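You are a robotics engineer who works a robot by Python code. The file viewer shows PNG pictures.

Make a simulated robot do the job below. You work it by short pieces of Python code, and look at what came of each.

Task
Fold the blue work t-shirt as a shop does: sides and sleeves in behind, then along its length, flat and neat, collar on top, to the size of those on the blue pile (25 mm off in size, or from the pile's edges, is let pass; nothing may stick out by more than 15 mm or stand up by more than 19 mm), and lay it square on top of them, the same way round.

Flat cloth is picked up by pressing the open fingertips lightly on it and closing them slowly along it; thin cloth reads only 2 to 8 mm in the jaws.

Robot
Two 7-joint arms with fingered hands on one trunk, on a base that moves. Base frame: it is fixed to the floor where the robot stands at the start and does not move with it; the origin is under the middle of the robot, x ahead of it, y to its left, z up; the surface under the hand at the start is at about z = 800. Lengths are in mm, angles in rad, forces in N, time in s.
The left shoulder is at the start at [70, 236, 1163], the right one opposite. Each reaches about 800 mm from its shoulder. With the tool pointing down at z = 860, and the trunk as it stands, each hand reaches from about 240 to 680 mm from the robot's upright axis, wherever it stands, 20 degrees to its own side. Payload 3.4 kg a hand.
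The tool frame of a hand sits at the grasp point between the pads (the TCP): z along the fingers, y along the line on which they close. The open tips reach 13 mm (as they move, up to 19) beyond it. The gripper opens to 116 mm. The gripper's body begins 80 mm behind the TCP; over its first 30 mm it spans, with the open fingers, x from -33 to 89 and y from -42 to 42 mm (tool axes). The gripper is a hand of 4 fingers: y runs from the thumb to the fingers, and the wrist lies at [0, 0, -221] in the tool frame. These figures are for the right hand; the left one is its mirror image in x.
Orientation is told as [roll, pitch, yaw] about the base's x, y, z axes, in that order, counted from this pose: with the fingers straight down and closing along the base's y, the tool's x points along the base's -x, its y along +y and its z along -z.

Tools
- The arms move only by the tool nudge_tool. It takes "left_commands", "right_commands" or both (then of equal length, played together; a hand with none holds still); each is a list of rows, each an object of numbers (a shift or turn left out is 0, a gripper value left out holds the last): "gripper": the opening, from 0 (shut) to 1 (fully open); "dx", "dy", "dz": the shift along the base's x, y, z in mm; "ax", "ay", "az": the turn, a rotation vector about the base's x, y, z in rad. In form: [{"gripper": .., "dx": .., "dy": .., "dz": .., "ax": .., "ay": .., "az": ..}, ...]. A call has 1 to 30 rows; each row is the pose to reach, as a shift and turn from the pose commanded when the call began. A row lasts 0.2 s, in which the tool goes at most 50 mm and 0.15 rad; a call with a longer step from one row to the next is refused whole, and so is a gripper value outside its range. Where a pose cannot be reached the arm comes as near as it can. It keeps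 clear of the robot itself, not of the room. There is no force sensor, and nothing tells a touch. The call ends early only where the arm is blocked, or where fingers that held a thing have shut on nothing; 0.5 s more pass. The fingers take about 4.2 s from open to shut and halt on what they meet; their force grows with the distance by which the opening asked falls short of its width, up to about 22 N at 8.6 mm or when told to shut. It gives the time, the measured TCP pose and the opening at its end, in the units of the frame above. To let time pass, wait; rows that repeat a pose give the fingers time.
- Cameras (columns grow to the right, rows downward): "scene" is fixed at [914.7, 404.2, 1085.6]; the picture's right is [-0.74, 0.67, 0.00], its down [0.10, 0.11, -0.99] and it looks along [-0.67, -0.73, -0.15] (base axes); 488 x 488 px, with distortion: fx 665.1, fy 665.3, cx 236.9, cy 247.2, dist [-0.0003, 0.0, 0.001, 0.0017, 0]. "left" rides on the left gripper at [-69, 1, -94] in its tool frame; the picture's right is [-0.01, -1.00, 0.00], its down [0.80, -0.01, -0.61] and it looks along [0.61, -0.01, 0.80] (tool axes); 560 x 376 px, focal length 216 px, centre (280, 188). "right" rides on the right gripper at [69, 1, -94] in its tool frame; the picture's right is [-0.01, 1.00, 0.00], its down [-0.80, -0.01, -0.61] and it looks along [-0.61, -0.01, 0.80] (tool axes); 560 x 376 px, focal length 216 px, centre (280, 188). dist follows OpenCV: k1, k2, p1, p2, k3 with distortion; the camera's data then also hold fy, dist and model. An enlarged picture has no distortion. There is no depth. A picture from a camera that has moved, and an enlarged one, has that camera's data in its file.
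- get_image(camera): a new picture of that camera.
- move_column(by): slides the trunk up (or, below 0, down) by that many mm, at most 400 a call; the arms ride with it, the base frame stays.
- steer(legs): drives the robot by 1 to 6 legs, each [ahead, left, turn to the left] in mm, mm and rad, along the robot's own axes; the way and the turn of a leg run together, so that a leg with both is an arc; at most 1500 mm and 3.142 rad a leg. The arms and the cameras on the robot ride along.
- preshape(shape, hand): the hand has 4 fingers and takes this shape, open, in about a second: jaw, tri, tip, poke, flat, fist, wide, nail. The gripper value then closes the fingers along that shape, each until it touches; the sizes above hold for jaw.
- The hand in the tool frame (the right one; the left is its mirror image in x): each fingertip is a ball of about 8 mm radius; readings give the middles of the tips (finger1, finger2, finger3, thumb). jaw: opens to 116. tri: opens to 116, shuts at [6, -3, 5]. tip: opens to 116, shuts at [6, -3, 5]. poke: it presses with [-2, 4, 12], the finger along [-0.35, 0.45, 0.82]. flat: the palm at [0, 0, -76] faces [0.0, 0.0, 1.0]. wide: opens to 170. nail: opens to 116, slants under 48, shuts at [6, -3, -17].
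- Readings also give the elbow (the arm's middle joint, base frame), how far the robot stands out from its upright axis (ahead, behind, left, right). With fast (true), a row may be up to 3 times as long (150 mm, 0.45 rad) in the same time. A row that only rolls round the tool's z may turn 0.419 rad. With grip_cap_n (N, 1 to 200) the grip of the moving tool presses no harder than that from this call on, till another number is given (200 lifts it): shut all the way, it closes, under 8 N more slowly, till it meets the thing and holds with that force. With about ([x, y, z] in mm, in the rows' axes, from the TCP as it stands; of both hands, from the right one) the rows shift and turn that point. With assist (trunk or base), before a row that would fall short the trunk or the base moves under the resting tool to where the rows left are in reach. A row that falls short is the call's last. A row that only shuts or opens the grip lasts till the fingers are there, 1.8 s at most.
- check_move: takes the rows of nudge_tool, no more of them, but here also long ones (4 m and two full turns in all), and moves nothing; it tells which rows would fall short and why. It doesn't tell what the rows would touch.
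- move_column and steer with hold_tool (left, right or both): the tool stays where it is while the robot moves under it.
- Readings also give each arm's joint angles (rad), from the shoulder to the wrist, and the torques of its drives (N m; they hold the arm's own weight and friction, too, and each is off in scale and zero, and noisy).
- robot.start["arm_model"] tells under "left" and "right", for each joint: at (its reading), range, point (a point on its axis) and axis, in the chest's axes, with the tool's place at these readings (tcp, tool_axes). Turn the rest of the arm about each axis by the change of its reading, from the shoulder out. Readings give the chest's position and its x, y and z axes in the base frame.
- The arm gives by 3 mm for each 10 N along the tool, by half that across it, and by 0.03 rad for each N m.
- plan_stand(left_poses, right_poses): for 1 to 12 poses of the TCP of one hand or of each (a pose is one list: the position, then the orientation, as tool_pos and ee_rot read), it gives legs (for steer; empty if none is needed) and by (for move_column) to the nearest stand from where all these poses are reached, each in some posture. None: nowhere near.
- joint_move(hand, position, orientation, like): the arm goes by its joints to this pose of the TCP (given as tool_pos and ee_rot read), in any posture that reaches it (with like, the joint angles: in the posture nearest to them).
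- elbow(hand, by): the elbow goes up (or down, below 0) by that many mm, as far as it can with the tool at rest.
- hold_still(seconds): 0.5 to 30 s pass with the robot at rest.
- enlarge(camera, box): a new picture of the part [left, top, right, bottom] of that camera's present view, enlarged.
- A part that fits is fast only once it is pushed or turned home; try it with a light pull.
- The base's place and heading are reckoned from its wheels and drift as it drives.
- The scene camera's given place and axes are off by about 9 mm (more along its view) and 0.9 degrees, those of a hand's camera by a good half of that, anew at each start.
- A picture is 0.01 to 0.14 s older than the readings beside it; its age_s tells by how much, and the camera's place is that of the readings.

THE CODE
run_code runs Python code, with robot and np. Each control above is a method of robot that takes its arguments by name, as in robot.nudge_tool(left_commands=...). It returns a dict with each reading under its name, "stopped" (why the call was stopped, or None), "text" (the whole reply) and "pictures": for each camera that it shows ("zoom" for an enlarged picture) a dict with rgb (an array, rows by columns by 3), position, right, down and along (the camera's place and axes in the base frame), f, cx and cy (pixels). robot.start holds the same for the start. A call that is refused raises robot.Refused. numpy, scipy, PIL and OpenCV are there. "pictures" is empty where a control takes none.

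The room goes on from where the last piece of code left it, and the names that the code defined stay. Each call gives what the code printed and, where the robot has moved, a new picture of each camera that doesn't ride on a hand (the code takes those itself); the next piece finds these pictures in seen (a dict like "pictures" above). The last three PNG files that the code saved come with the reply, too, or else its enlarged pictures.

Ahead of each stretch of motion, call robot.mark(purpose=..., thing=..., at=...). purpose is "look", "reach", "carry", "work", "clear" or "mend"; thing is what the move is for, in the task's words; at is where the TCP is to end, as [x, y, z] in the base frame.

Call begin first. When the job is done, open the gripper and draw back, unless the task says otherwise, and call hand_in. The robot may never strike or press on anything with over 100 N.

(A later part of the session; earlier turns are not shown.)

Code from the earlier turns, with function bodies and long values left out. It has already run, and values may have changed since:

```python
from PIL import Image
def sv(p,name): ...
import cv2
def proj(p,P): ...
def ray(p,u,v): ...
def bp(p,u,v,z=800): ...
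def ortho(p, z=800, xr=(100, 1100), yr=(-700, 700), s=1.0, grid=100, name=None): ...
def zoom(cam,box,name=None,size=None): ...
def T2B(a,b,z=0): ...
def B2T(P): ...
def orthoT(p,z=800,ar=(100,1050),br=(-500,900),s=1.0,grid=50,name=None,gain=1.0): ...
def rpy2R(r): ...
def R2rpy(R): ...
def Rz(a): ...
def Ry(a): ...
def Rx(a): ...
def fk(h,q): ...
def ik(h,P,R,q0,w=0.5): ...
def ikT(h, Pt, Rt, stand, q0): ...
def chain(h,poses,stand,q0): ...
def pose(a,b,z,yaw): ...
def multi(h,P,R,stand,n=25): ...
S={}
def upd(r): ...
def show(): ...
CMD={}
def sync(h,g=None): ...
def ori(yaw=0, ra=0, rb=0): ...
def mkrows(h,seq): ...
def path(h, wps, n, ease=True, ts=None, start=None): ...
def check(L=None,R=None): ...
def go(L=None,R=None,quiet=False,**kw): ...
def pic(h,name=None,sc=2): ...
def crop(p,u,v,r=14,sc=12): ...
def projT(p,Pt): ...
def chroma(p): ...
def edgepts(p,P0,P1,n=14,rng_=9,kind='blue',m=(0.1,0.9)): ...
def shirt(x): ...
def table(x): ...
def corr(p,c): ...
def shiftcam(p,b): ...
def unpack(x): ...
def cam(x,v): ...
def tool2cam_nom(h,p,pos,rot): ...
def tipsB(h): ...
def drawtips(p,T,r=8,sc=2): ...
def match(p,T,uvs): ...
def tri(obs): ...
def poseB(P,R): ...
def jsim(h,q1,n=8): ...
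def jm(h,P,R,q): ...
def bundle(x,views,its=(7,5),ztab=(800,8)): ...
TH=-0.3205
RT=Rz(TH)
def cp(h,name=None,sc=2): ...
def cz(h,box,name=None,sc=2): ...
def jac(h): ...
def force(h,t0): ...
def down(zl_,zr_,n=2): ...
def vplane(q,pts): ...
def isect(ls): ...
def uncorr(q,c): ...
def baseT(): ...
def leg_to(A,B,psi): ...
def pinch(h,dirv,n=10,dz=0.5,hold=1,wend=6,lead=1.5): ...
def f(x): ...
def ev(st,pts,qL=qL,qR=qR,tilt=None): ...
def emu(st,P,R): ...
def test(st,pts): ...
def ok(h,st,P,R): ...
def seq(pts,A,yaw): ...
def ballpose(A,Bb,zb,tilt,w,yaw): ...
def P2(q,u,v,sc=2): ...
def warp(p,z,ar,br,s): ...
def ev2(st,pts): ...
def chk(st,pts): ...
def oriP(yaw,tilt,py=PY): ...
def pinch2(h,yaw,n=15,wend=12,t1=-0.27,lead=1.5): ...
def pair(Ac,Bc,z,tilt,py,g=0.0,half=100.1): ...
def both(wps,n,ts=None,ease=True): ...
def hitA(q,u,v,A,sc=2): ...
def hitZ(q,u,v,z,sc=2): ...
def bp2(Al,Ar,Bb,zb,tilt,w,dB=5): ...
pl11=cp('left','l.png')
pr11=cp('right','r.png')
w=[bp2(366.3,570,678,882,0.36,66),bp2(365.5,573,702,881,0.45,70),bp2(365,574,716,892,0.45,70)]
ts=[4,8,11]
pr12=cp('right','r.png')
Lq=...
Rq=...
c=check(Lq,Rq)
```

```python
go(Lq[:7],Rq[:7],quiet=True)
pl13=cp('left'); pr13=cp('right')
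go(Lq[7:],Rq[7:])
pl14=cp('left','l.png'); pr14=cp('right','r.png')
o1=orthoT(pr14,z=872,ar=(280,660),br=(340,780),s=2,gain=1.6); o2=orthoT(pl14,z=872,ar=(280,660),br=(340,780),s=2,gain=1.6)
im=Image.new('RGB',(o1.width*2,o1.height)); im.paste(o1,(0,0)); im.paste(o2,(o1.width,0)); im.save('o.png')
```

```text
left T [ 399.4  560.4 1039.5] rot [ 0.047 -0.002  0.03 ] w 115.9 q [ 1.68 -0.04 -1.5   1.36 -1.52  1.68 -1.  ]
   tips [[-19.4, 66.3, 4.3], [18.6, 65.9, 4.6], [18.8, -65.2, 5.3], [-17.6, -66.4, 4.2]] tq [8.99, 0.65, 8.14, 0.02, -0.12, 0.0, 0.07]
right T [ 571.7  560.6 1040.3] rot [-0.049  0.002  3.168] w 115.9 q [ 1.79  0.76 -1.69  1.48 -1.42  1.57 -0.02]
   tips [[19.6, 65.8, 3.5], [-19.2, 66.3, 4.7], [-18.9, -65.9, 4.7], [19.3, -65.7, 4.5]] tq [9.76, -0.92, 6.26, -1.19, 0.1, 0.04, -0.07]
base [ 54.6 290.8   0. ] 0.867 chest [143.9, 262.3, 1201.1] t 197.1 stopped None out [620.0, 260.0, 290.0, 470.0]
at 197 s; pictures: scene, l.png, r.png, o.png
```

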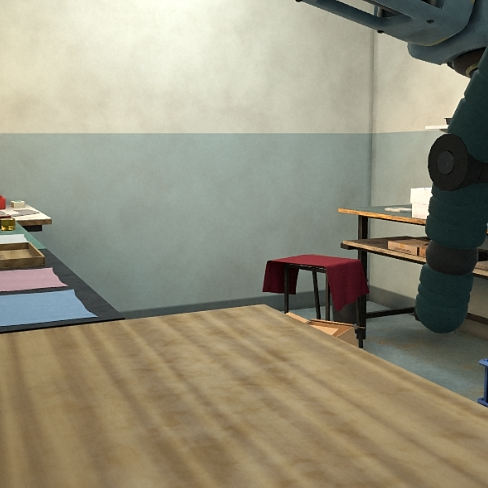

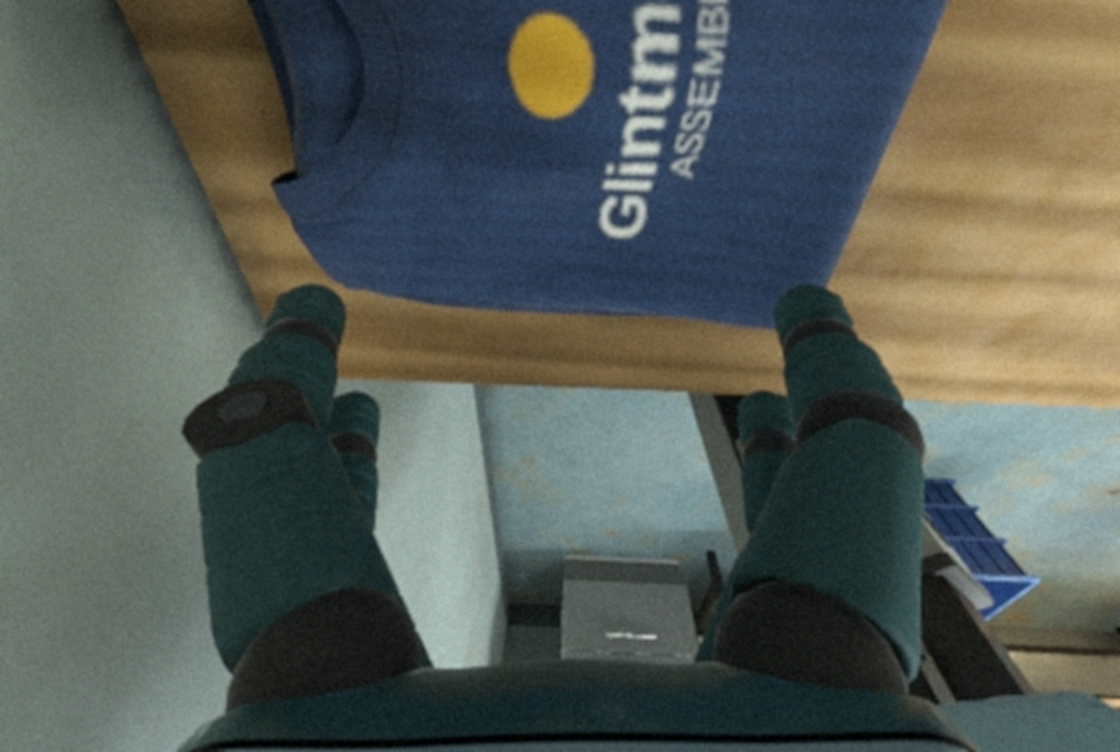

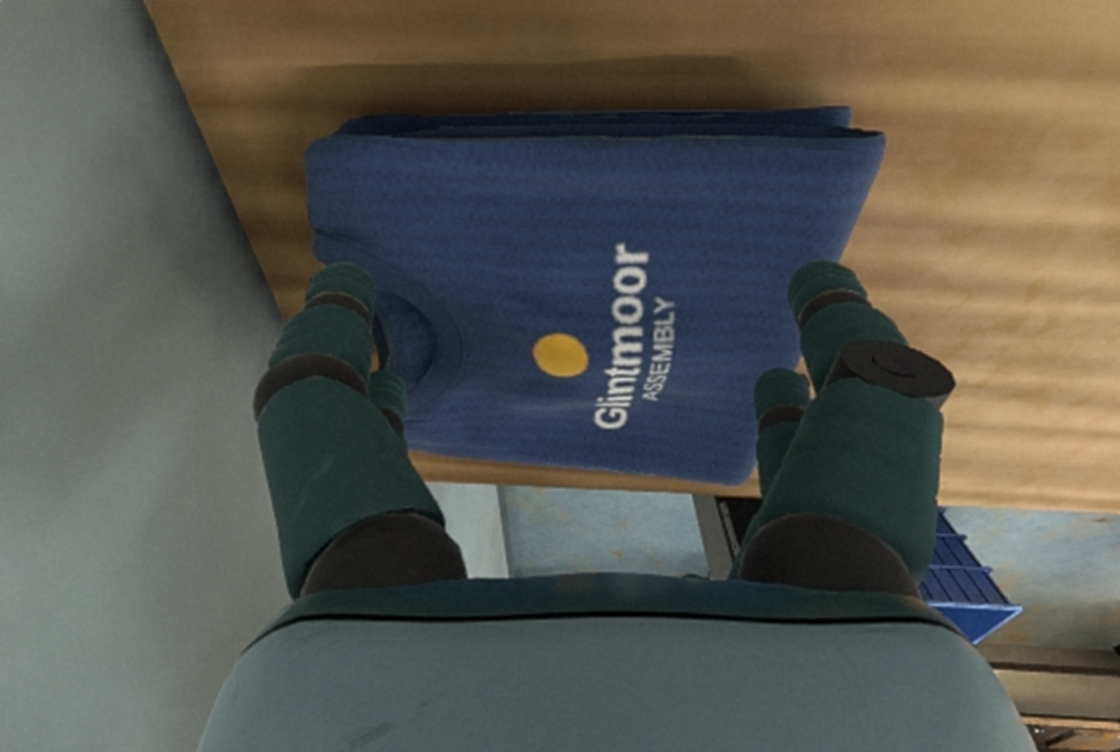

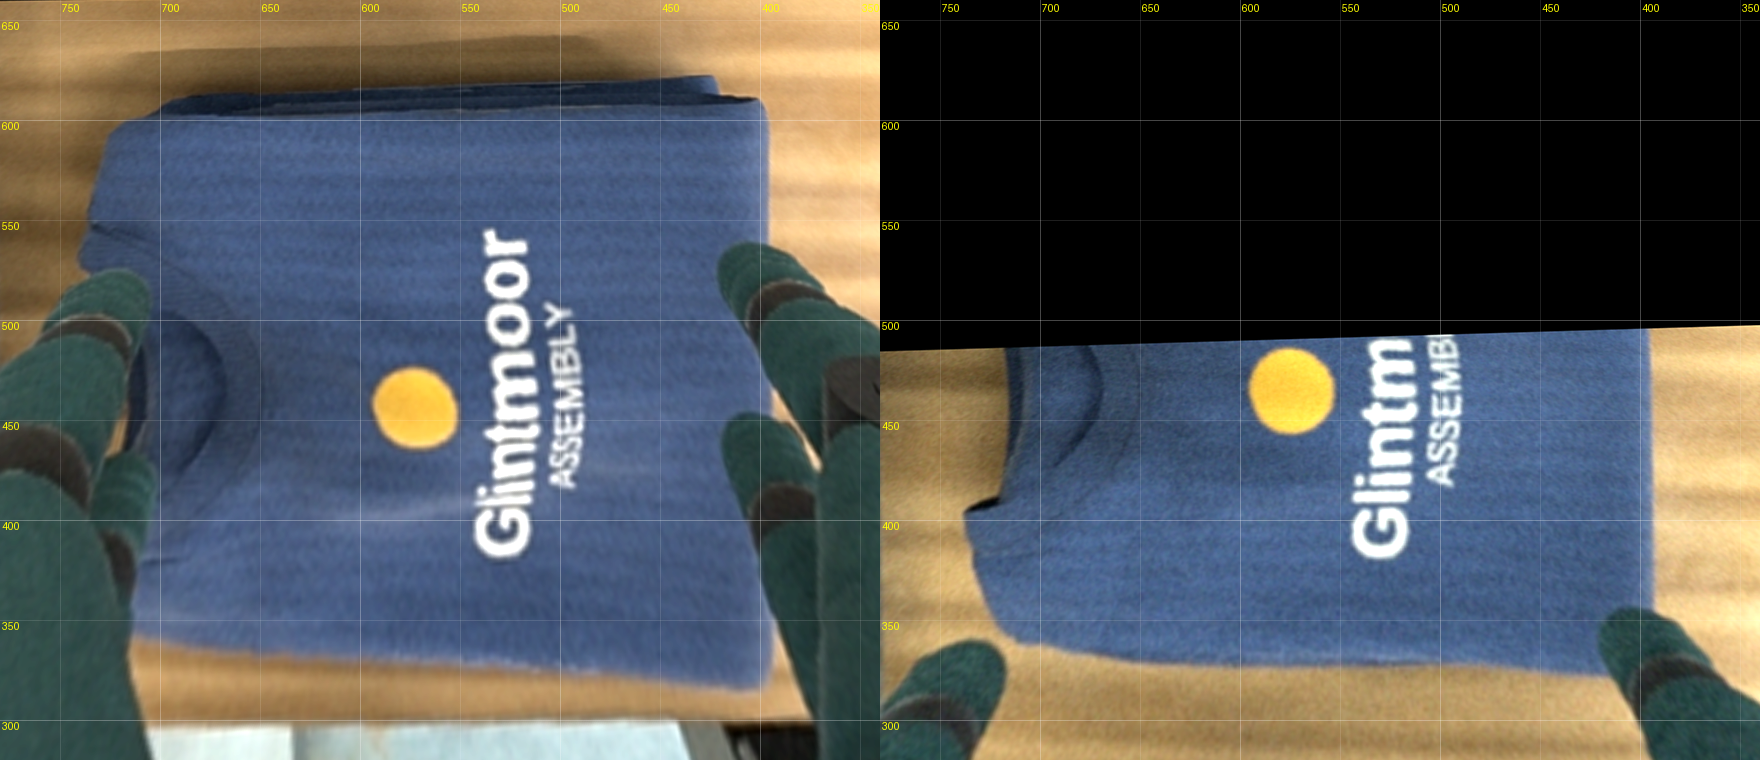

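```python
zr14=[cz('right',b) for b in ([140,40,300,148],[290,40,450,148],[160,140,320,248],[270,140,430,248])]
zl14=[cz('left',b) for b in ([120,0,300,121],[290,0,480,128],[130,70,290,178],[270,70,430,178])]
ims=[Image.fromarray(np.clip(q['rgb']*1.5,0,255).astype(np.uint8)) for q in zr14]
im=Image.new('RGB',(ims[0].width*2,ims[0].height*2))
for i,x in enumerate(ims): im.paste(x,((i%2)*ims[0].width,(i//2)*ims[0].height))
im.save('zr.png')
ims=[Image.fromarray(np.clip(q['rgb']*1.5,0,255).astype(np.uint8)) for q in zl14]
im=Image.new('RGB',(ims[0].width*2,ims[0].height*2))
for i,x in enumerate(ims): im.paste(x,((i%2)*ims[0].width,(i//2)*ims[0].height))
im.save('zl.png')
```

```text
at 197 s; pictures: zr.png, zl.png
```

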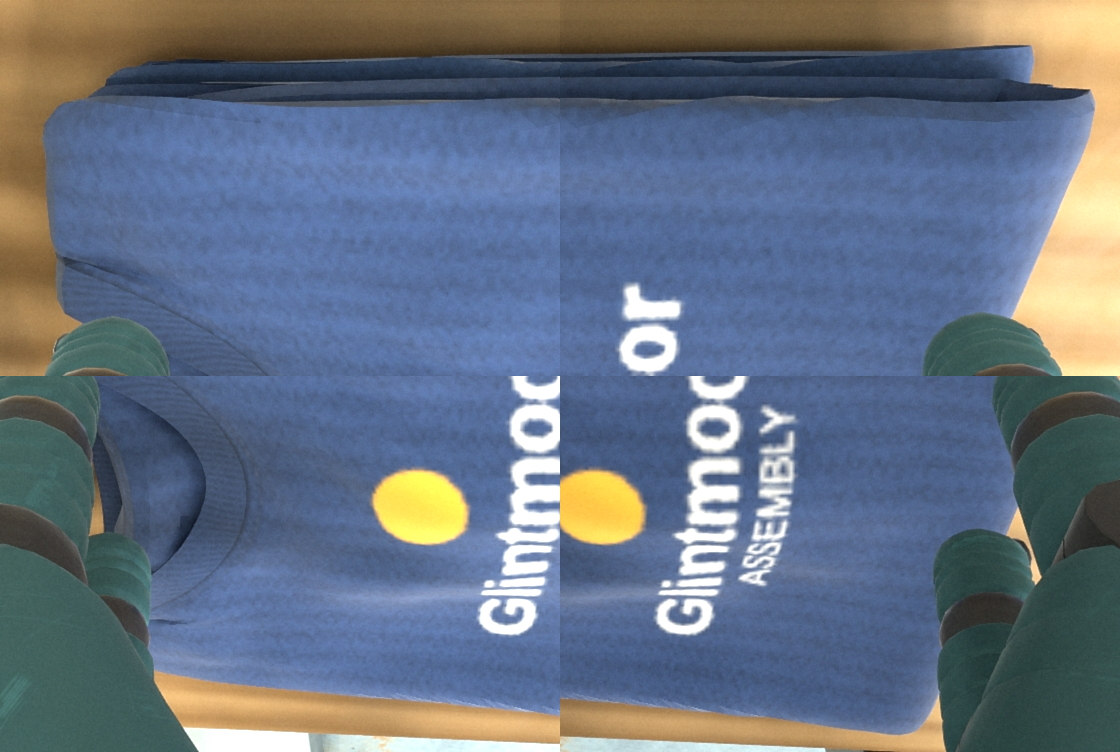

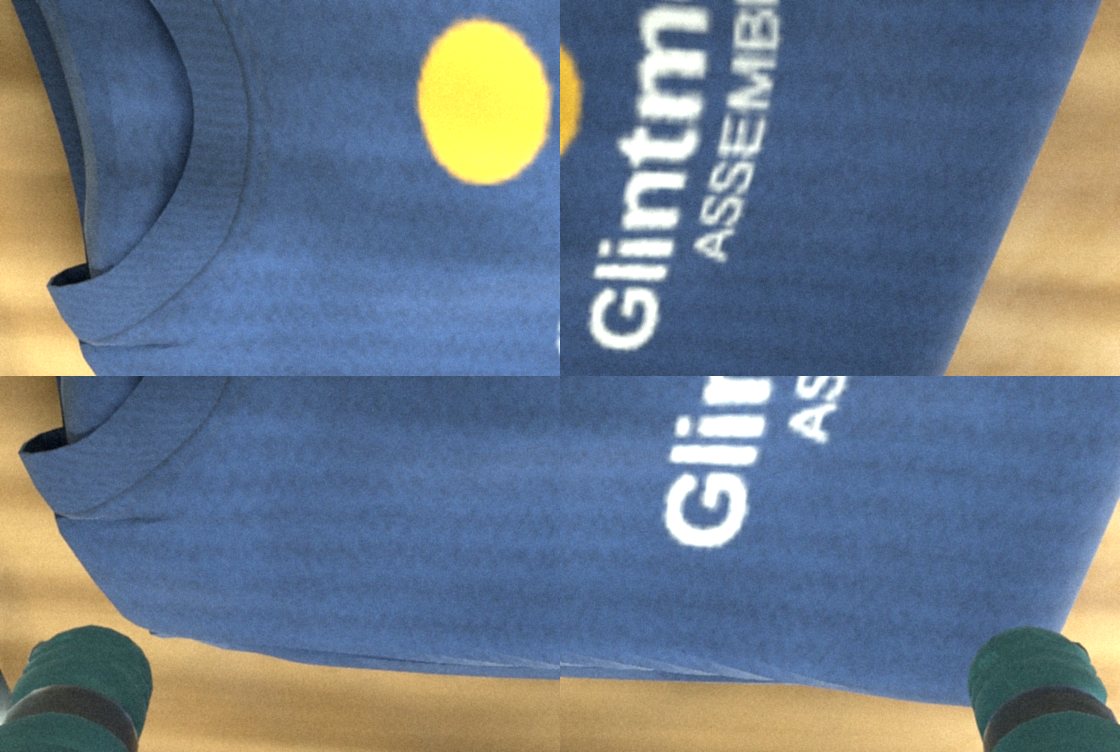

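```python
import scipy.ndimage as ndi
def orthoA(p,z,ar,br,s):
    xs=np.arange(ar[1],ar[0],-1/s); ys=np.arange(br[1],br[0],-1/s)
    A,B=np.meshgrid(xs,ys,indexing='ij'); c,sn=np.cos(TH),np.sin(TH)
    uv=proj(p,np.stack([c*A-sn*B,sn*A+c*B,np.zeros_like(A)+z],-1)); uv=np.nan_to_num(uv,nan=-10).astype(np.float32)
    rgb=p['rgb'].astype(np.float32); H,W=rgb.shape[:2]
    im=cv2.remap(rgb,uv[...,0],uv[...,1],cv2.INTER_LINEAR)
    m=(uv[...,0]>1)&(uv[...,0]<W-2)&(uv[...,1]>1)&(uv[...,1]<H-2)
    return im,m
def feat(ps,z,ar,br,s,s1=0.9,s2=4):
    acc=0;wt=0
    for p in ps:
        im,m=orthoA(p,z,ar,br,s)
        g=np.log(im.mean(-1)+8); mf=m.astype(np.float32)
        sm=lambda x,k: cv2.GaussianBlur(x*mf,(0,0),k*s)/(cv2.GaussianBlur(mf,(0,0),k*s)+1e-4)
        f=np.clip(sm(g,s1)-sm(g,s2),-0.06,0.06)
        acc=acc+f*mf; wt=wt+mf
    return acc/np.maximum(wt,1),wt>0
def sweep(P1,P2_,ar,br,zs,s=1.0,win=9,**k):
    out=[]
    for z in zs:
        a,ma=feat(P1,z,ar,br,s,**k); b,mb=feat(P2_,z,ar,br,s,**k); m=(ma&mb).astype(np.float32)
        G=lambda x: cv2.GaussianBlur((x*m).astype(np.float32),(0,0),win*s)
        out.append(G(a*b)/np.sqrt(G(a*a)*G(b*b)+1e-14)*(m>0))
    out=np.array(out); return np.array(zs)[out.argmax(0)],out.max(0)
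def table(Z,C,ar,br,s=1.0,st=20,th=0.35):
    bs=list(range(br[1]-10,br[0],-st)); print('A\\B ',' '.join('%4d'%b for b in bs))
    for A in range(ar[1]-10,ar[0],-st//2*1 if False else -15):
        i=int((ar[1]-A)*s); print('%4d'%A,' '.join(('%4d'%(Z[i,int((br[1]-b)*s)]-852) if C[i,int((br[1]-b)*s)]>th else '   .') for b in bs))
ar,br=(310,620),(380,750); zs=np.arange(850,905,1.0)
Z,C=sweep(zr14,zl14,(310,500),br,zs); table(Z,C,(310,500),br)
Z2,C2=sweep(zr14,[pr13],ar,br,zs,s1=1.3,s2=5,win=11); table(Z2,C2,ar,br)
print(RT.T@pr13['position'],RT.T@pr14['position'],RT.T@pl14['position'])
```

```text
A\B   740  720  700  680  660  640  620  600  580  560  540  520  500  480  460  440  420  400
 490    .    .    .    .    .    .    .    .    .    .   32   14   29   26    1   21    0    .
 475    .   27   45   15   13    4   26   36   36   34   36   15   34   31   27   23   -1    .
 460    .   18   29   24   26    .   27   28   31   35   36   18   35   31   28   26   -1    .
 445    .   17   27   27   27   26   27   27   30   34   33   46   42   31   27   26    .    .
 430    .   14   29   28   27   23   25   26   30   31   29   29   26   25   25   25    .    .
 415    .    .    .   28   23   21   38   25   27   28   26   13   23   22   23   25    .    .
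 400    .    .    .   28   23   21   21   22   22   21   22   22   21   21   23   24    3    .
 385    .    .   28   28   24   21   20   20   20   20   19   20   21   21   23   26    3    .
 370    .    .    9   27   24   22   21   20   20   20   19   20   22   23   24   28    3    .
 355    .    .    7   25   25   26   25   25   26   27   30   31   25   27   28   30    5    .
 340    .    .    .   34   30   27   27   26   26   27   29   31   32   -2   28    3    .    .
 325    .   12    .   31   29   27   27   26   26   27   29   30    .    .   24   29    .    .
A\B   740  720  700  680  660  640  620  600  580  560  540  520  500  480  460  440  420  400
 610   -2   -2   -2   -1   19   19   20   37   50   47   51   50   49   26    3    .    .    .
 595   -2   -2   -2   -1   28   27   28   29   30   52   38   33   40   18   10    .    .    .
 580   18   26   -2   28   27   26   27   28   28   31   31   31   32   32   32    3    .    .
 565   18   23   28   28   24   24   23   23   24   26   28   27   27   29   31   10    .    .
 550    5   20   25   26   24   22   23    1    4   29   27   27   27   29   28   29    1    .
 535   52    1   21   23   24   22   23    4    .    .   27   25   25   25   28    8   -2    .
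 520   52    .   16   21   22   23   26   26    .    .    .    .    .    .   25   52    .    .
 505    .    .    .   17   20   23   26   24    .    .    .    .    .    .   52   52   51    .
 490    .    .    .   15   18   21    7   -1    .    .    .    .    .    .   52   27   51    .
 475    .   52   23   16   18   21    3    .    .    .    .    .    .    .   48   28    .    .
 460    .    .   19   19   19   22   -1    .    .    .    .    .    .    .    .   26    .    .
 445    .    .   11   22   23   25   24    .    .    .    .    .    .    .    .    .    .    .
 430    .    3    .   24   24   25   27   52    .    .    .    .    .    .    .    .    .    .
 415    .    .    .   29   26   25   42   43   39    .    .    .    .    .    .    .    .    .
 400    .    .    .   32   26   25   25   27   27    .    .    .    .    .    .    .    .    .
 385    .    .    .   33   29   25   22   23   22    .    .    .    .    .    .    .   52    .
 370    5    .    .   33   29   28   28   23   24    .    .    .    .    .    .    .   47    .
 355   -2    .    .   27   26   24   23   22   21    .    .    .    .    .    .    .   42    .
 340   -2    .   12   24   32   32   34   40    5    .    .    .    .    .    .    .    .   38
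 325    .    .   11   22   23   25   32    4    4    5    .    .    .    .    .    .    .    .
[ 641.98   646.182 1128.36 ] [ 644.177  560.791 1144.969] [ 474.77   560.183 1135.852]
at 197 s; pictures: none, as the robot has not moved
```

```python
def up(p,box,sc,gain=1.6):
    l,t,r,b=box; return Image.fromarray(np.clip(p['rgb'][t:b,l:r]*gain,0,255).astype(np.uint8)).resize(((r-l)*sc,(b-t)*sc),Image.BICUBIC)
W=Image.new('RGB',(1600,800))
for i,(p,zz) in enumerate([(pl13,880),(pl14,880),(pr13,880),(pr14,880)]):
    o=orthoT(p,z=zz,ar=(310,630),br=(620,780),s=2.5,gain=1.8,grid=20); W.paste(o,(i*400,0))
W.save('o.png')
Z3,C3=sweep(zl14,[pl13],(310,480),br,zs,s1=1.3,s2=5,win=9); table(Z3,C3,(310,480),br)
print(RT.T@pl13['position'])
```

```text
A\B   740  720  700  680  660  640  620  600  580  560  540  520  500  480  460  440  420  400
 470   -2    .   22   16   18   21   26   31   31   38   38   38   30    .    .    .    .    .
 455   -2    .   21   16   18   22   26   30   31   36   37   36   34    .    .    .    .    .
 440   -2    7   14   18   21   23   27   30   32   31   31   30   29   30    .    .    .    .
 425   -2    4   17   20   21   23   25   27   30   29   30   28   26   26   17    .    .    .
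 410   27    4   19   26   23   23   23   26   29   24   24   22   24   24   27    .    .    .
 395   25   25   23   26   25   23   22   22   23   20   20   20   21   23   27   18    .    .
 380   24   25   25   27   24   22   21   21   21   21   20   20   21   25   28   30    .    .
 365   22   23   25   28   25   27   25   21   19   22   23   20   25   28   30   30    .    .
 350   15   16   20   25   25   27   27   25    .    .   33   34   34   32   36   34   36    .
 335    .   11   13   18   19   25   24   25    .    .   15   34   31   34   36   38   33    .
 320    .   -2    6   14   15   19   19   18    .    .    8   -2   31   32   32   31   20    .
[ 457.113  649.284 1119.898]
at 197 s; pictures: o.png
```

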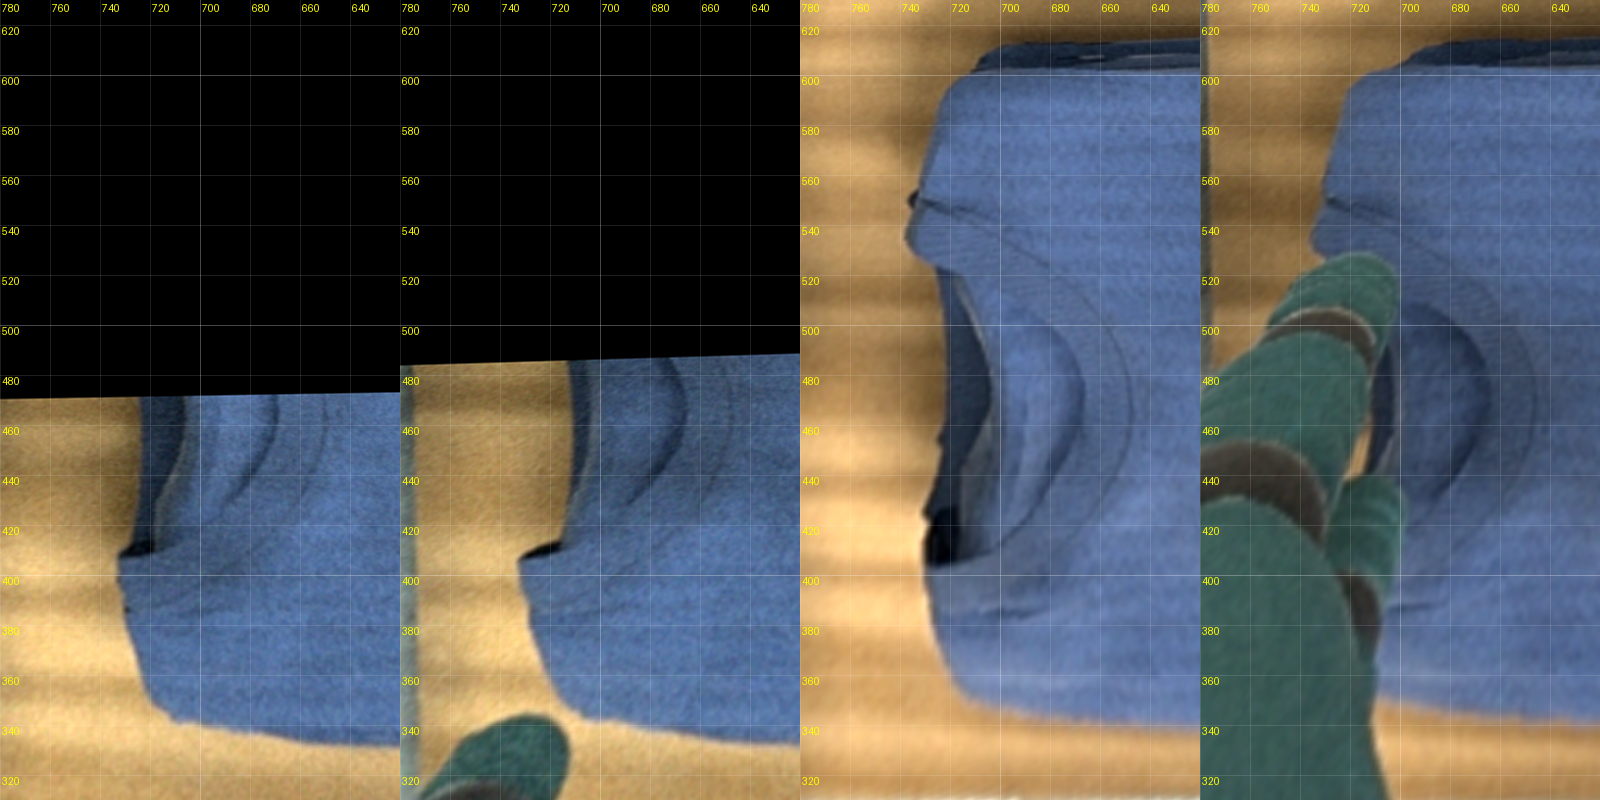

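```python
robot.mark(purpose='work',thing='blue work t-shirt (pat it flat)',at=list(T2B(478,540,882)))
RL,RR=ori(0.03),ori(np.pi+0.03); g=40/116
Lq=path('left',[(np.array([388,670,990]),RL,0.65),(np.array([385,695,930]),RL,0.42),(np.array([385,695,905]),RL,g)],13,ts=[6,11,13])
Rq=path('right',[(np.array([520,546,990]),RR,0.65),(np.array([480,540,930]),RR,0.42),(np.array([478,540,905]),RR,g)],13,ts=[6,11,13])
c=check(Lq,Rq)
if 'every row is in reach' in c['text']:
    go(Lq,Rq)
    T0={h:np.array(S[h+'_joint torques']) for h in CMD}
    down(882,882,3)
pl15=cp('left','l.png'); pr15=cp('right','r.png')
```

```text
every row is in reach
left fingertips at the last pose, as now bent (base frame): [[621.0, 597.0, 900.0], [584.0, 608.0, 900.0], [547.0, 481.0, 900.0], [582.0, 471.0, 900.0]]
right fingertips at the last pose, as now bent (base frame): [[622.0, 294.0, 901.0], [586.0, 305.0, 900.0], [624.0, 431.0, 900.0], [660.0, 421.0, 900.0]]
left T [384.1 695.4 904.2] rot [ 0.002 -0.002  0.03 ] w 39.5 q [ 1.45  0.17 -1.64  1.2  -1.66  1.44 -1.36]
   tips [[-19.8, 28.2, 5.2], [19.0, 28.0, 4.5], [19.5, -28.2, 5.3], [-18.1, -26.7, 4.3]] tq [10.45, -0.22, 7.34, 0.37, -0.1, -0.04, 0.08]
right T [477.5 540.7 905.5] rot [-0.002  0.     3.168] w 39.1 q [ 1.6   0.75 -1.83  1.79 -1.61  1.33  0.31]
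   tips [[18.9, 29.4, 5.5], [-18.8, 27.6, 4.3], [-18.8, -28.3, 4.6], [19.5, -28.4, 4.4]] tq [9.42, -0.42, 6.27, -0.47, 0.06, 0.03, -0.08]
base [ 54.6 290.8   0. ] 0.867 chest [143.6, 262.6, 1202.1] t 201.0 stopped None out [600.0, 260.0, 320.0, 470.0]
left cmd [385. 695. 882.] is [383.7 695.2 882.7] F [0.3 0.6 2.9] [[-19.8, 28.2, 5.2], [19.0, 28.0, 4.5], [19.5, -28.2, 5.3], [-18.1, -26.7, 4.3]] 39.5
right cmd [478. 540. 882.] is [476.5 540.7 883.5] F [-0.7 -0.2  3.6] [[18.9, 29.4, 5.5], [-18.6, 28.5, 3.9], [-18.8, -28.3, 4.6], [19.5, -28.4, 4.4]] 39.1
at 203 s; pictures: scene, l.png, r.png
```

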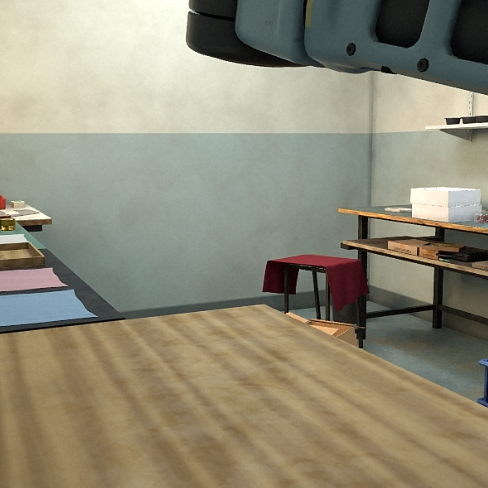

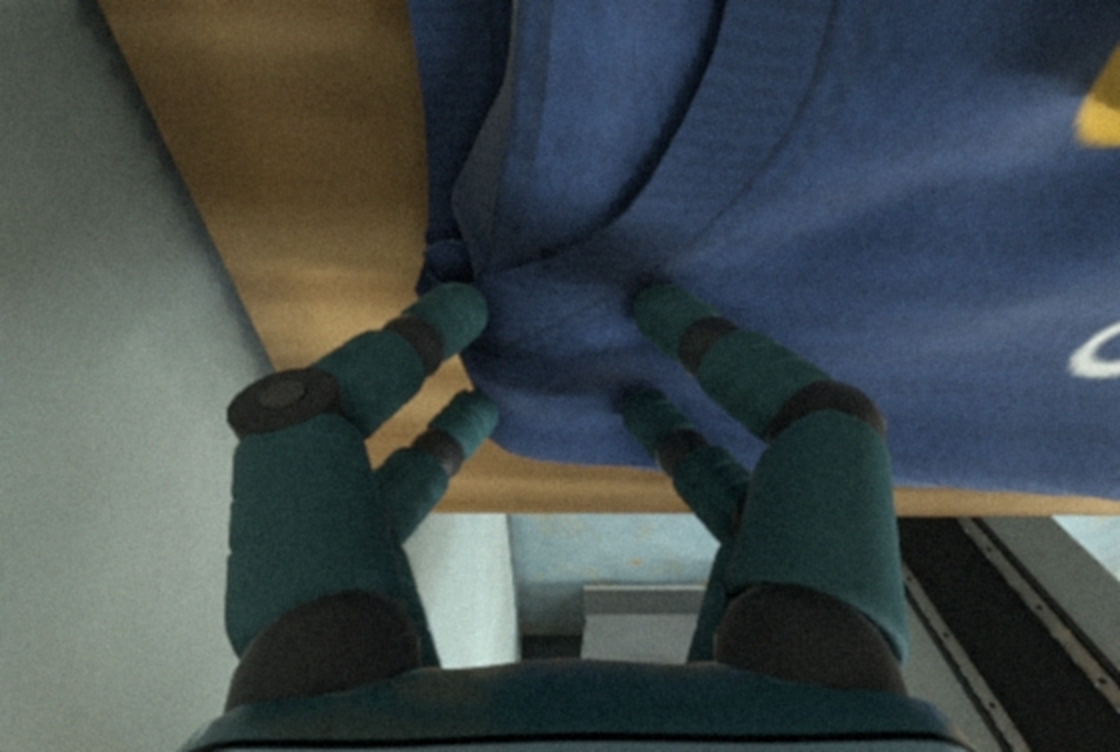

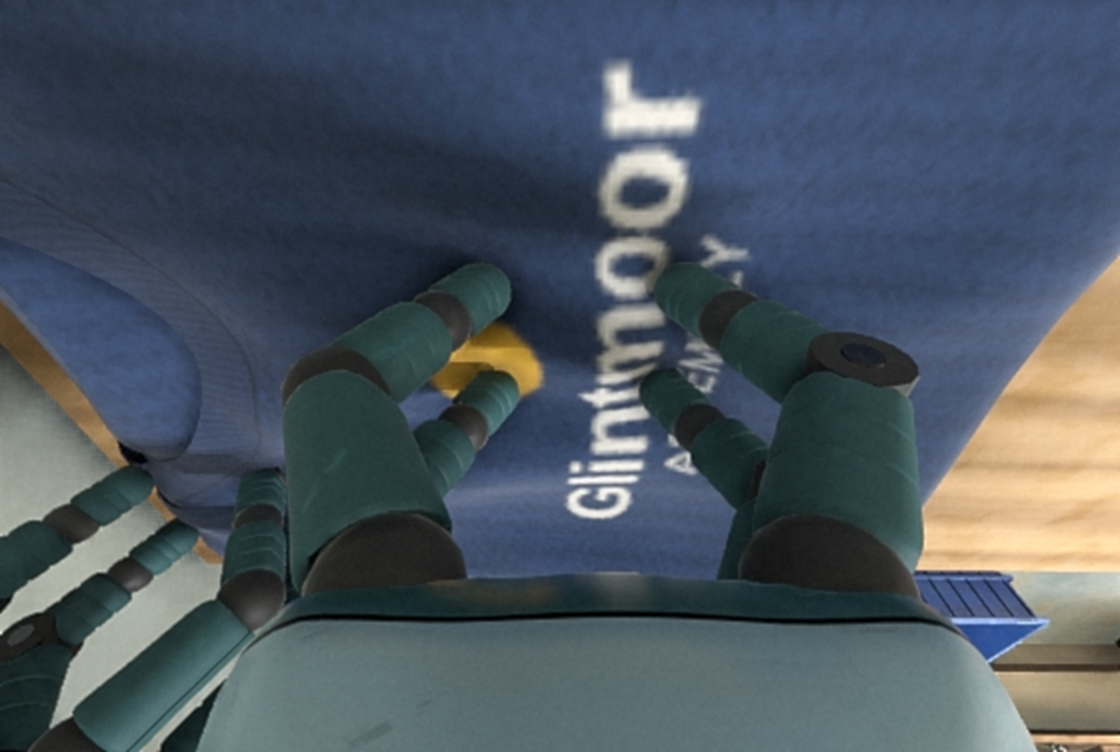

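```python
down(880,877,2)
Lq=path('left',[(np.array([384,694,915]),RL,g),(np.array([364,600,945]),RL,g)],7,ts=[3,7])
Rq=path('right',[(np.array([480,540,915]),RR,g),(np.array([545,535,950]),RR,g)],7,ts=[3,7])
c=check(Lq,Rq)
if 'every row is in reach' in c['text']: go(Lq,Rq)
pl16=cp('left','l.png'); pr16=cp('right','r.png')
o1=orthoT(pr16,z=880,ar=(280,660),br=(340,780),s=2,gain=1.6); o2=orthoT(pl16,z=880,ar=(280,660),br=(340,780),s=2,gain=1.6)
im=Image.new('RGB',(o1.width*2,o1.height)); im.paste(o1,(0,0)); im.paste(o2,(o1.width,0)); im.save('o.png')
```

```text
left cmd [385. 695. 880.] is [383.9 695.1 881.5] F [-0.1 -0.5  4.7] [[-19.8, 28.2, 5.2], [19.0, 28.0, 4.5], [18.7, -27.8, 3.8], [-18.1, -26.7, 4.3]] 39.9
right cmd [478. 540. 877.] is [476.5 540.8 880.8] F [-0.9 -0.   8.1] [[18.9, 29.4, 5.5], [-18.9, 27.6, 4.6], [-18.8, -28.3, 4.6], [19.5, -28.4, 4.4]] 39.5
every row is in reach
left fingertips at the last pose, as now bent (base frame): [[560.0, 477.0, 940.0], [524.0, 488.0, 940.0], [508.0, 434.0, 941.0], [543.0, 424.0, 940.0]]
right fingertips at the last pose, as now bent (base frame): [[695.0, 305.0, 946.0], [659.0, 316.0, 945.0], [675.0, 369.0, 945.0], [711.0, 358.0, 945.0]]
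left T [363.2 600.2 944.6] rot [ 0.003 -0.004  0.03 ] w 39.9 q [ 1.51  0.17 -1.61  1.54 -1.64  1.52 -1.04]
   tips [[-19.8, 28.2, 5.2], [19.0, 28.0, 4.5], [18.7, -27.8, 3.8], [-18.1, -26.7, 4.3]] tq [8.96, 0.96, 8.56, 0.34, -0.03, -0.01, 0.02]
right T [544.6 535.1 950.3] rot [-0.002 -0.002  3.17 ] w 40.3 q [ 1.65  0.83 -1.76  1.65 -1.53  1.43  0.09]
   tips [[18.9, 29.4, 5.5], [-18.9, 27.6, 4.6], [-18.8, -28.3, 4.6], [19.5, -28.4, 4.4]] tq [10.0, -0.57, 6.58, -0.62, -0.02, 0.02, -0.02]
base [ 54.6 290.8   0. ] 0.867 chest [143.7, 262.1, 1202.1] t 208.6 stopped None out [580.0, 260.0, 310.0, 490.0]
at 209 s; pictures: scene, l.png, r.png, o.png
```

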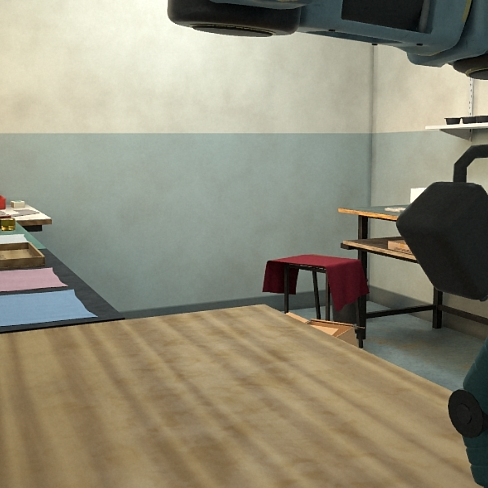

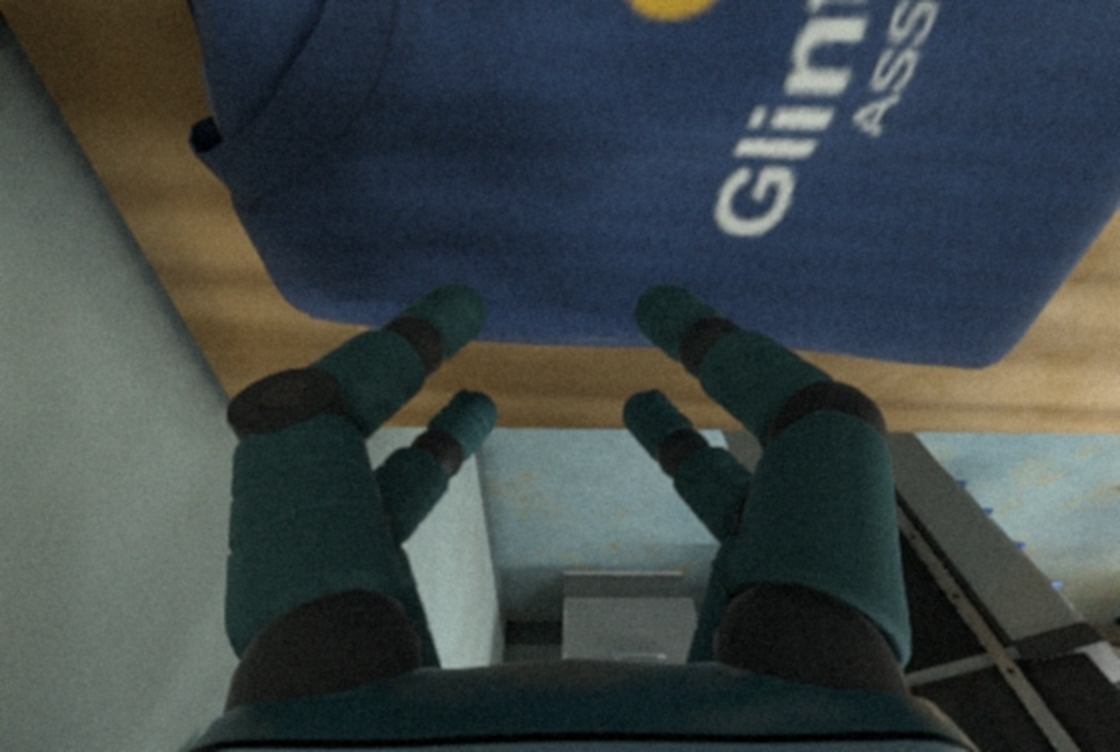

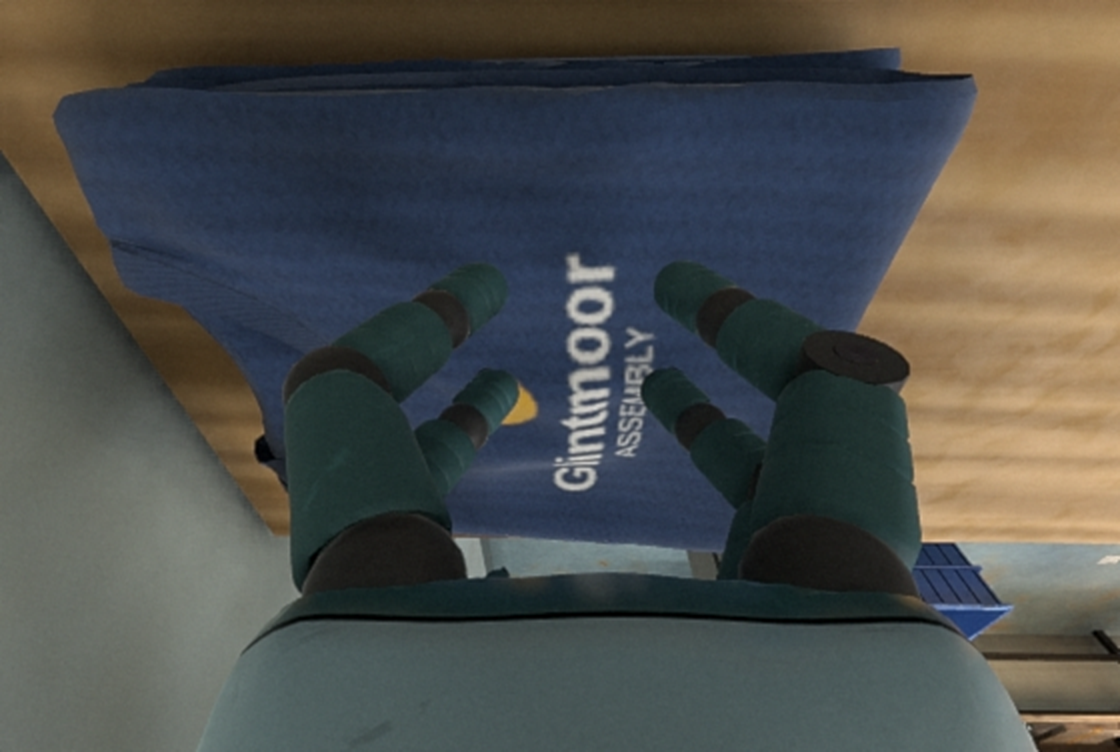

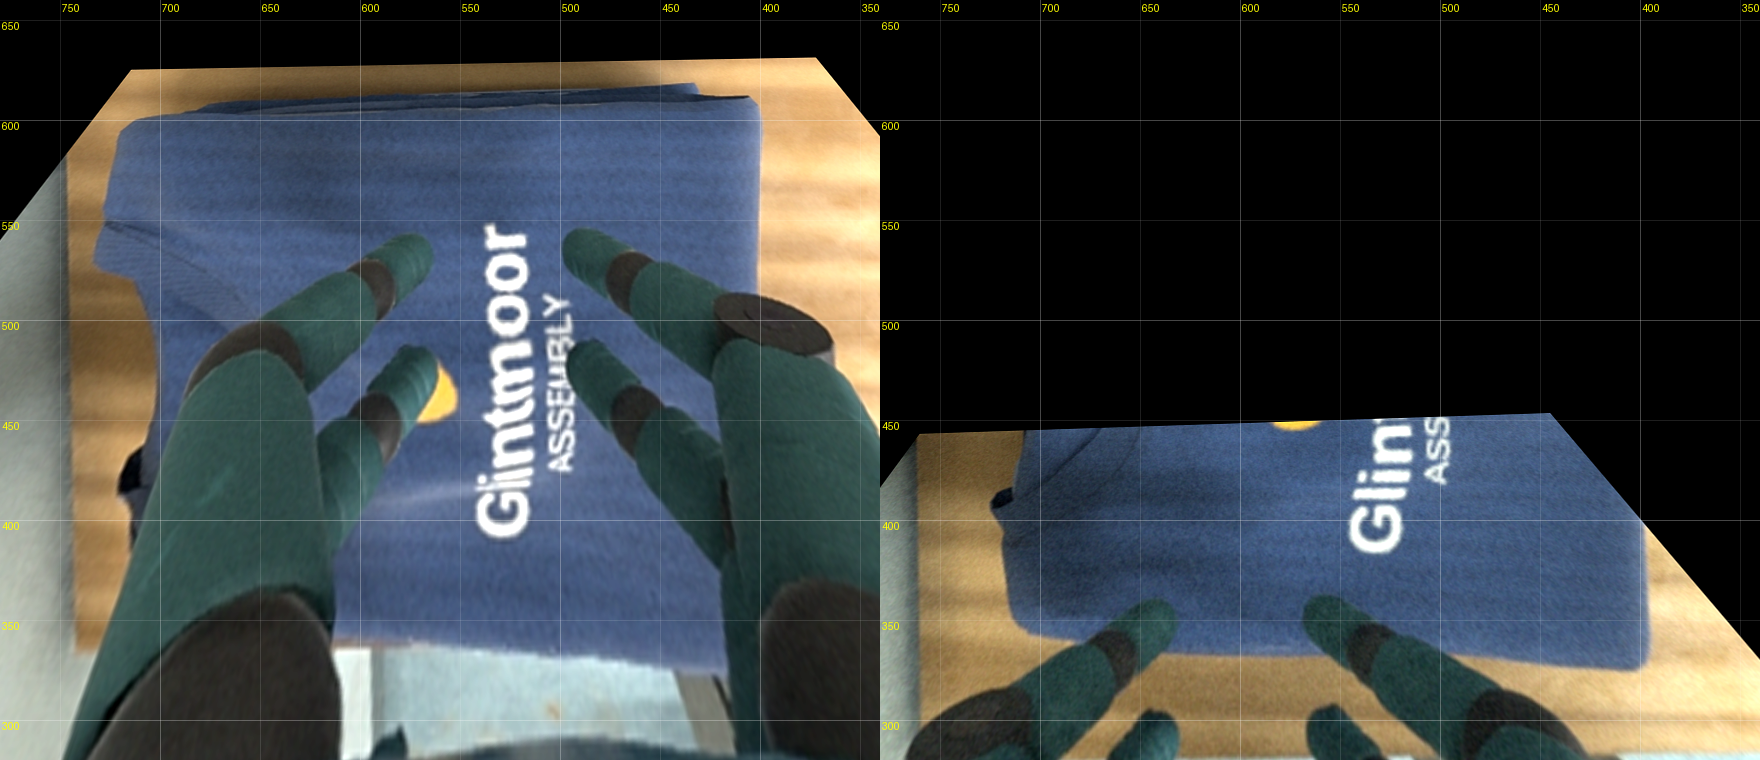

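```python
zr16=[cz('right',b) for b in ([20,20,200,141],[170,20,350,141],[320,20,500,141],[200,120,400,254],[220,170,380,278])]
zl16=[cz('left',b) for b in ([90,20,290,154],[240,0,440,134],[380,40,560,190])]
Z,C=sweep(zr16,zr14,(400,620),br,zs,win=8); table(Z,C,(400,620),br,th=0.45)
Z,C=sweep(zl16,zr14,(310,460),br,zs,win=8); table(Z,C,(310,460),br,th=0.45)
Z,C=sweep(zr16[3:],zl14,(380,500),br,zs,win=8); table(Z,C,(380,500),br,th=0.45)
```

```text
A\B   740  720  700  680  660  640  620  600  580  560  540  520  500  480  460  440  420  400
 610   -2   14    .    .    .   45    .    .   26   39   46   38   21   27   34   25   16   33
 595   -2    9    .   12   30   47   31   20   25   28   27   27   35   34   42   36   38   30
 580    .   14   31   29   26   24   24   25   23   26   27   27   39   41   45   42   38   30
 565   20   12   30   28   25   22   22   22   21   22   22   24   15   17   35   35   33   30
 550   23   28   31   27   24   23   23   21    .   16   20   17   -2   -2   24   31   -2   28
 535    .   28   31   27   24   23   23    .    .   22   17   19   -2    .    .   26    .    .
 520    .    .    .    .    .    .    .    .    .   25   22   24   25    .    .    .    .    .
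 505    .    .    .    .    .    .    .    .    .   22   22   22   19   21    .    .    .    .
 490    .    .    .    .    .    .    .    .    .   16   23   23   17   11    .    .    .    .
 475    .    .    .    .    .    .    .    .    .    .   28   24   14   -2    .    .    .    .
 460    .    .    .    .    .    .    .    .    .   22   22   19    6    .    .    .    .    .
 445    .    .    .    .    .    .    .    .    .    .   18   12    .    .    .    .    .    .
 430    .    .    .    .    .    .    .    .    .   31   28   29   26    .    .    .    .    .
 415    .    .    .    .    .    .    .    .   27   26   25   25   24   20    .    .    .    .
A\B   740  720  700  680  660  640  620  600  580  560  540  520  500  480  460  440  420  400
 450    .    .    .    .    .    .    .    .    .    .   31   32    .    .    .    .    .    .
 435    .    2    .   28   24   37    .   27   30   32   30   29    .    .    .    .    .    .
 420    .    .    .   28   22   37   49    .    .   31    2    .   23   22   38   25    .    .
 405    .   42    .   28   23   36    .   23    .    .   22   22   22   21   22   25   43    .
 390    .   35   43   28    3    1    .    .   20   20   19   19   20   21   23   26    .    .
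 375   13   25    .   27   24   22   22   21   19   20   19   19   20   22   24   28    .    .
 360    2   17    .    .    .    .    .   21    .    .    .   25   27   26   28   30    5    .
 345   -2    .   10   12    .    .    .    .    .    .    .    .    .    .    .    .   32   34
 330    .    .    .    .    .    .    .    .    .    .    .    .   44   37   24   29   30   32
 315    .    .    .    .    .    .    .    .    .    .    .    .    .    .   25   24   15   12
A\B   740  720  700  680  660  640  620  600  580  560  540  520  500  480  460  440  420  400
 490    .    .    .    .    .    .    .    .   15   13   32   32   52    9    .    .    .    .
 475    .    .    .    .    .    .    .    .    .    .   32   18   29    .    .    .    .    .
 460    .    .    .    .    .    .    .    .    .   27   31    2    0    .    .    .    .    .
 445    .    .    .    .    .    .    .    .    .   26   30   29   36    .    .    .    .    .
 430    .    .    .    .    .    .    .    .    .   28   30   29   12    .    .    .    .    .
 415    .    .    .    .    .    .    .    .    .    .    .    .   22   21    .    .    .    .
 400    .    .    .    .    .    .    .    .    .   22    .   21   21   20    .    .    .    .
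 385    .    .    .    .    .    .    .    .   33   20   19   21   20   21   22    .    .    .
at 209 s; pictures: 389_zoom.png, 390_zoom.png, 391_zoom.png
```

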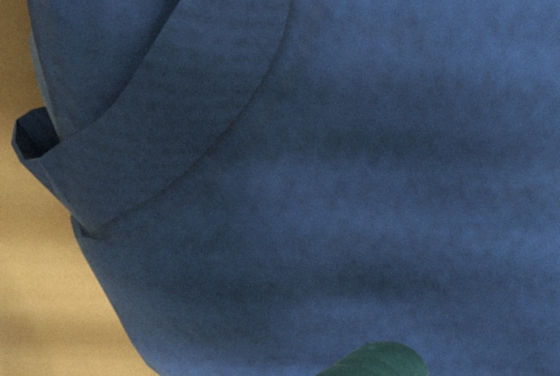

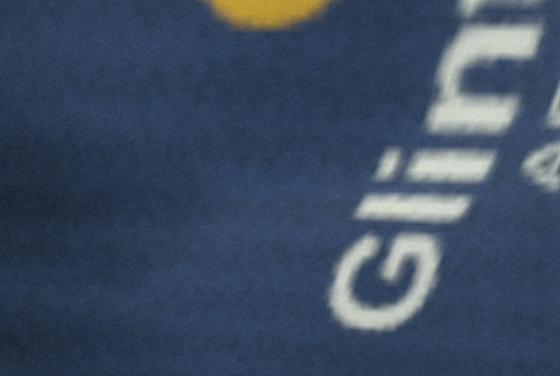

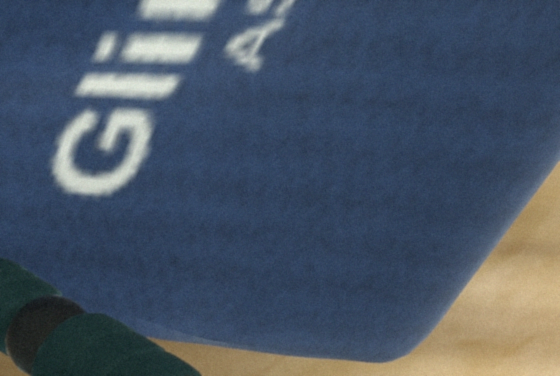

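```python
robot.mark(purpose='work',thing='blue work t-shirt (pat the side edges flat)',at=list(T2B(470,522,879)))
Lq=path('left',[(np.array([363,530,918]),RL,g),(np.array([363,520,900]),RL,g),(np.array([363,520,878]),RL,g)],9,ts=[4,6,9])
Rq=path('right',[(np.array([574,526,918]),RR,g),(np.array([576,524,900]),RR,g),(np.array([576,524,878]),RR,g)],9,ts=[4,6,9])
c=check(Lq,Rq)
if 'every row is in reach' in c['text']: go(Lq,Rq)
robot.mark(purpose='work',thing='blue work t-shirt (pat the fold end flat)',at=list(T2B(471,444,879)))
Lq=path('left',[(np.array([363,519,908]),RL,g),(np.array([363,480,918]),RL,g),(np.array([363,442,906]),RL,g),(np.array([363,441,878]),RL,g)],11,ts=[3,5,7,11])
Rq=path('right',[(np.array([576,523,908]),RR,g),(np.array([577,484,920]),RR,g),(np.array([578,447,908]),RR,g),(np.array([578,446,878]),RR,g)],11,ts=[3,5,7,11])
c=check(Lq,Rq)
pl17=cp('left','l.png'); pr17=cp('right','r.png')
```

```text
every row is in reach
left fingertips at the last pose, as now bent (base frame): [[534.0, 401.0, 873.0], [497.0, 412.0, 873.0], [481.0, 359.0, 874.0], [517.0, 348.0, 873.0]]
right fingertips at the last pose, as now bent (base frame): [[721.0, 284.0, 873.0], [685.0, 295.0, 873.0], [701.0, 349.0, 873.0], [737.0, 338.0, 873.0]]
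left T [362.  520.1 880.8] rot [ 0.003 -0.002  0.03 ] w 39.9 q [ 1.4   0.01 -1.71  1.54 -1.74  1.43 -0.85]
   tips [[-19.8, 28.2, 5.2], [18.5, 27.5, 3.8], [18.9, -27.3, 3.8], [-18.1, -26.7, 4.3]] tq [5.31, -1.03, 4.22, 1.34, 0.33, 0.01, 0.13]
right T [575.3 524.4 881.2] rot [-0.005  0.002  3.17 ] w 39.9 q [ 1.56  0.82 -1.85  1.54 -1.57  1.28 -0.02]
   tips [[18.9, 29.4, 5.5], [-18.9, 27.6, 4.6], [-18.8, -28.3, 4.6], [18.7, -28.2, 4.0]] tq [7.06, -0.12, 3.82, -0.4, 0.05, 0.11, -0.02]
base [ 54.6 290.8   0. ] 0.867 chest [142.0, 261.7, 1199.3] t 211.0 stopped None out [590.0, 260.0, 290.0, 490.0]
every row is in reach
left fingertips at the last pose, as now bent (base frame): [[509.0, 326.0, 873.0], [473.0, 337.0, 874.0], [457.0, 285.0, 874.0], [492.0, 273.0, 873.0]]
right fingertips at the last pose, as now bent (base frame): [[699.0, 210.0, 873.0], [662.0, 221.0, 873.0], [678.0, 274.0, 873.0], [715.0, 263.0, 874.0]]
at 212 s; pictures: scene, l.png, r.png
```

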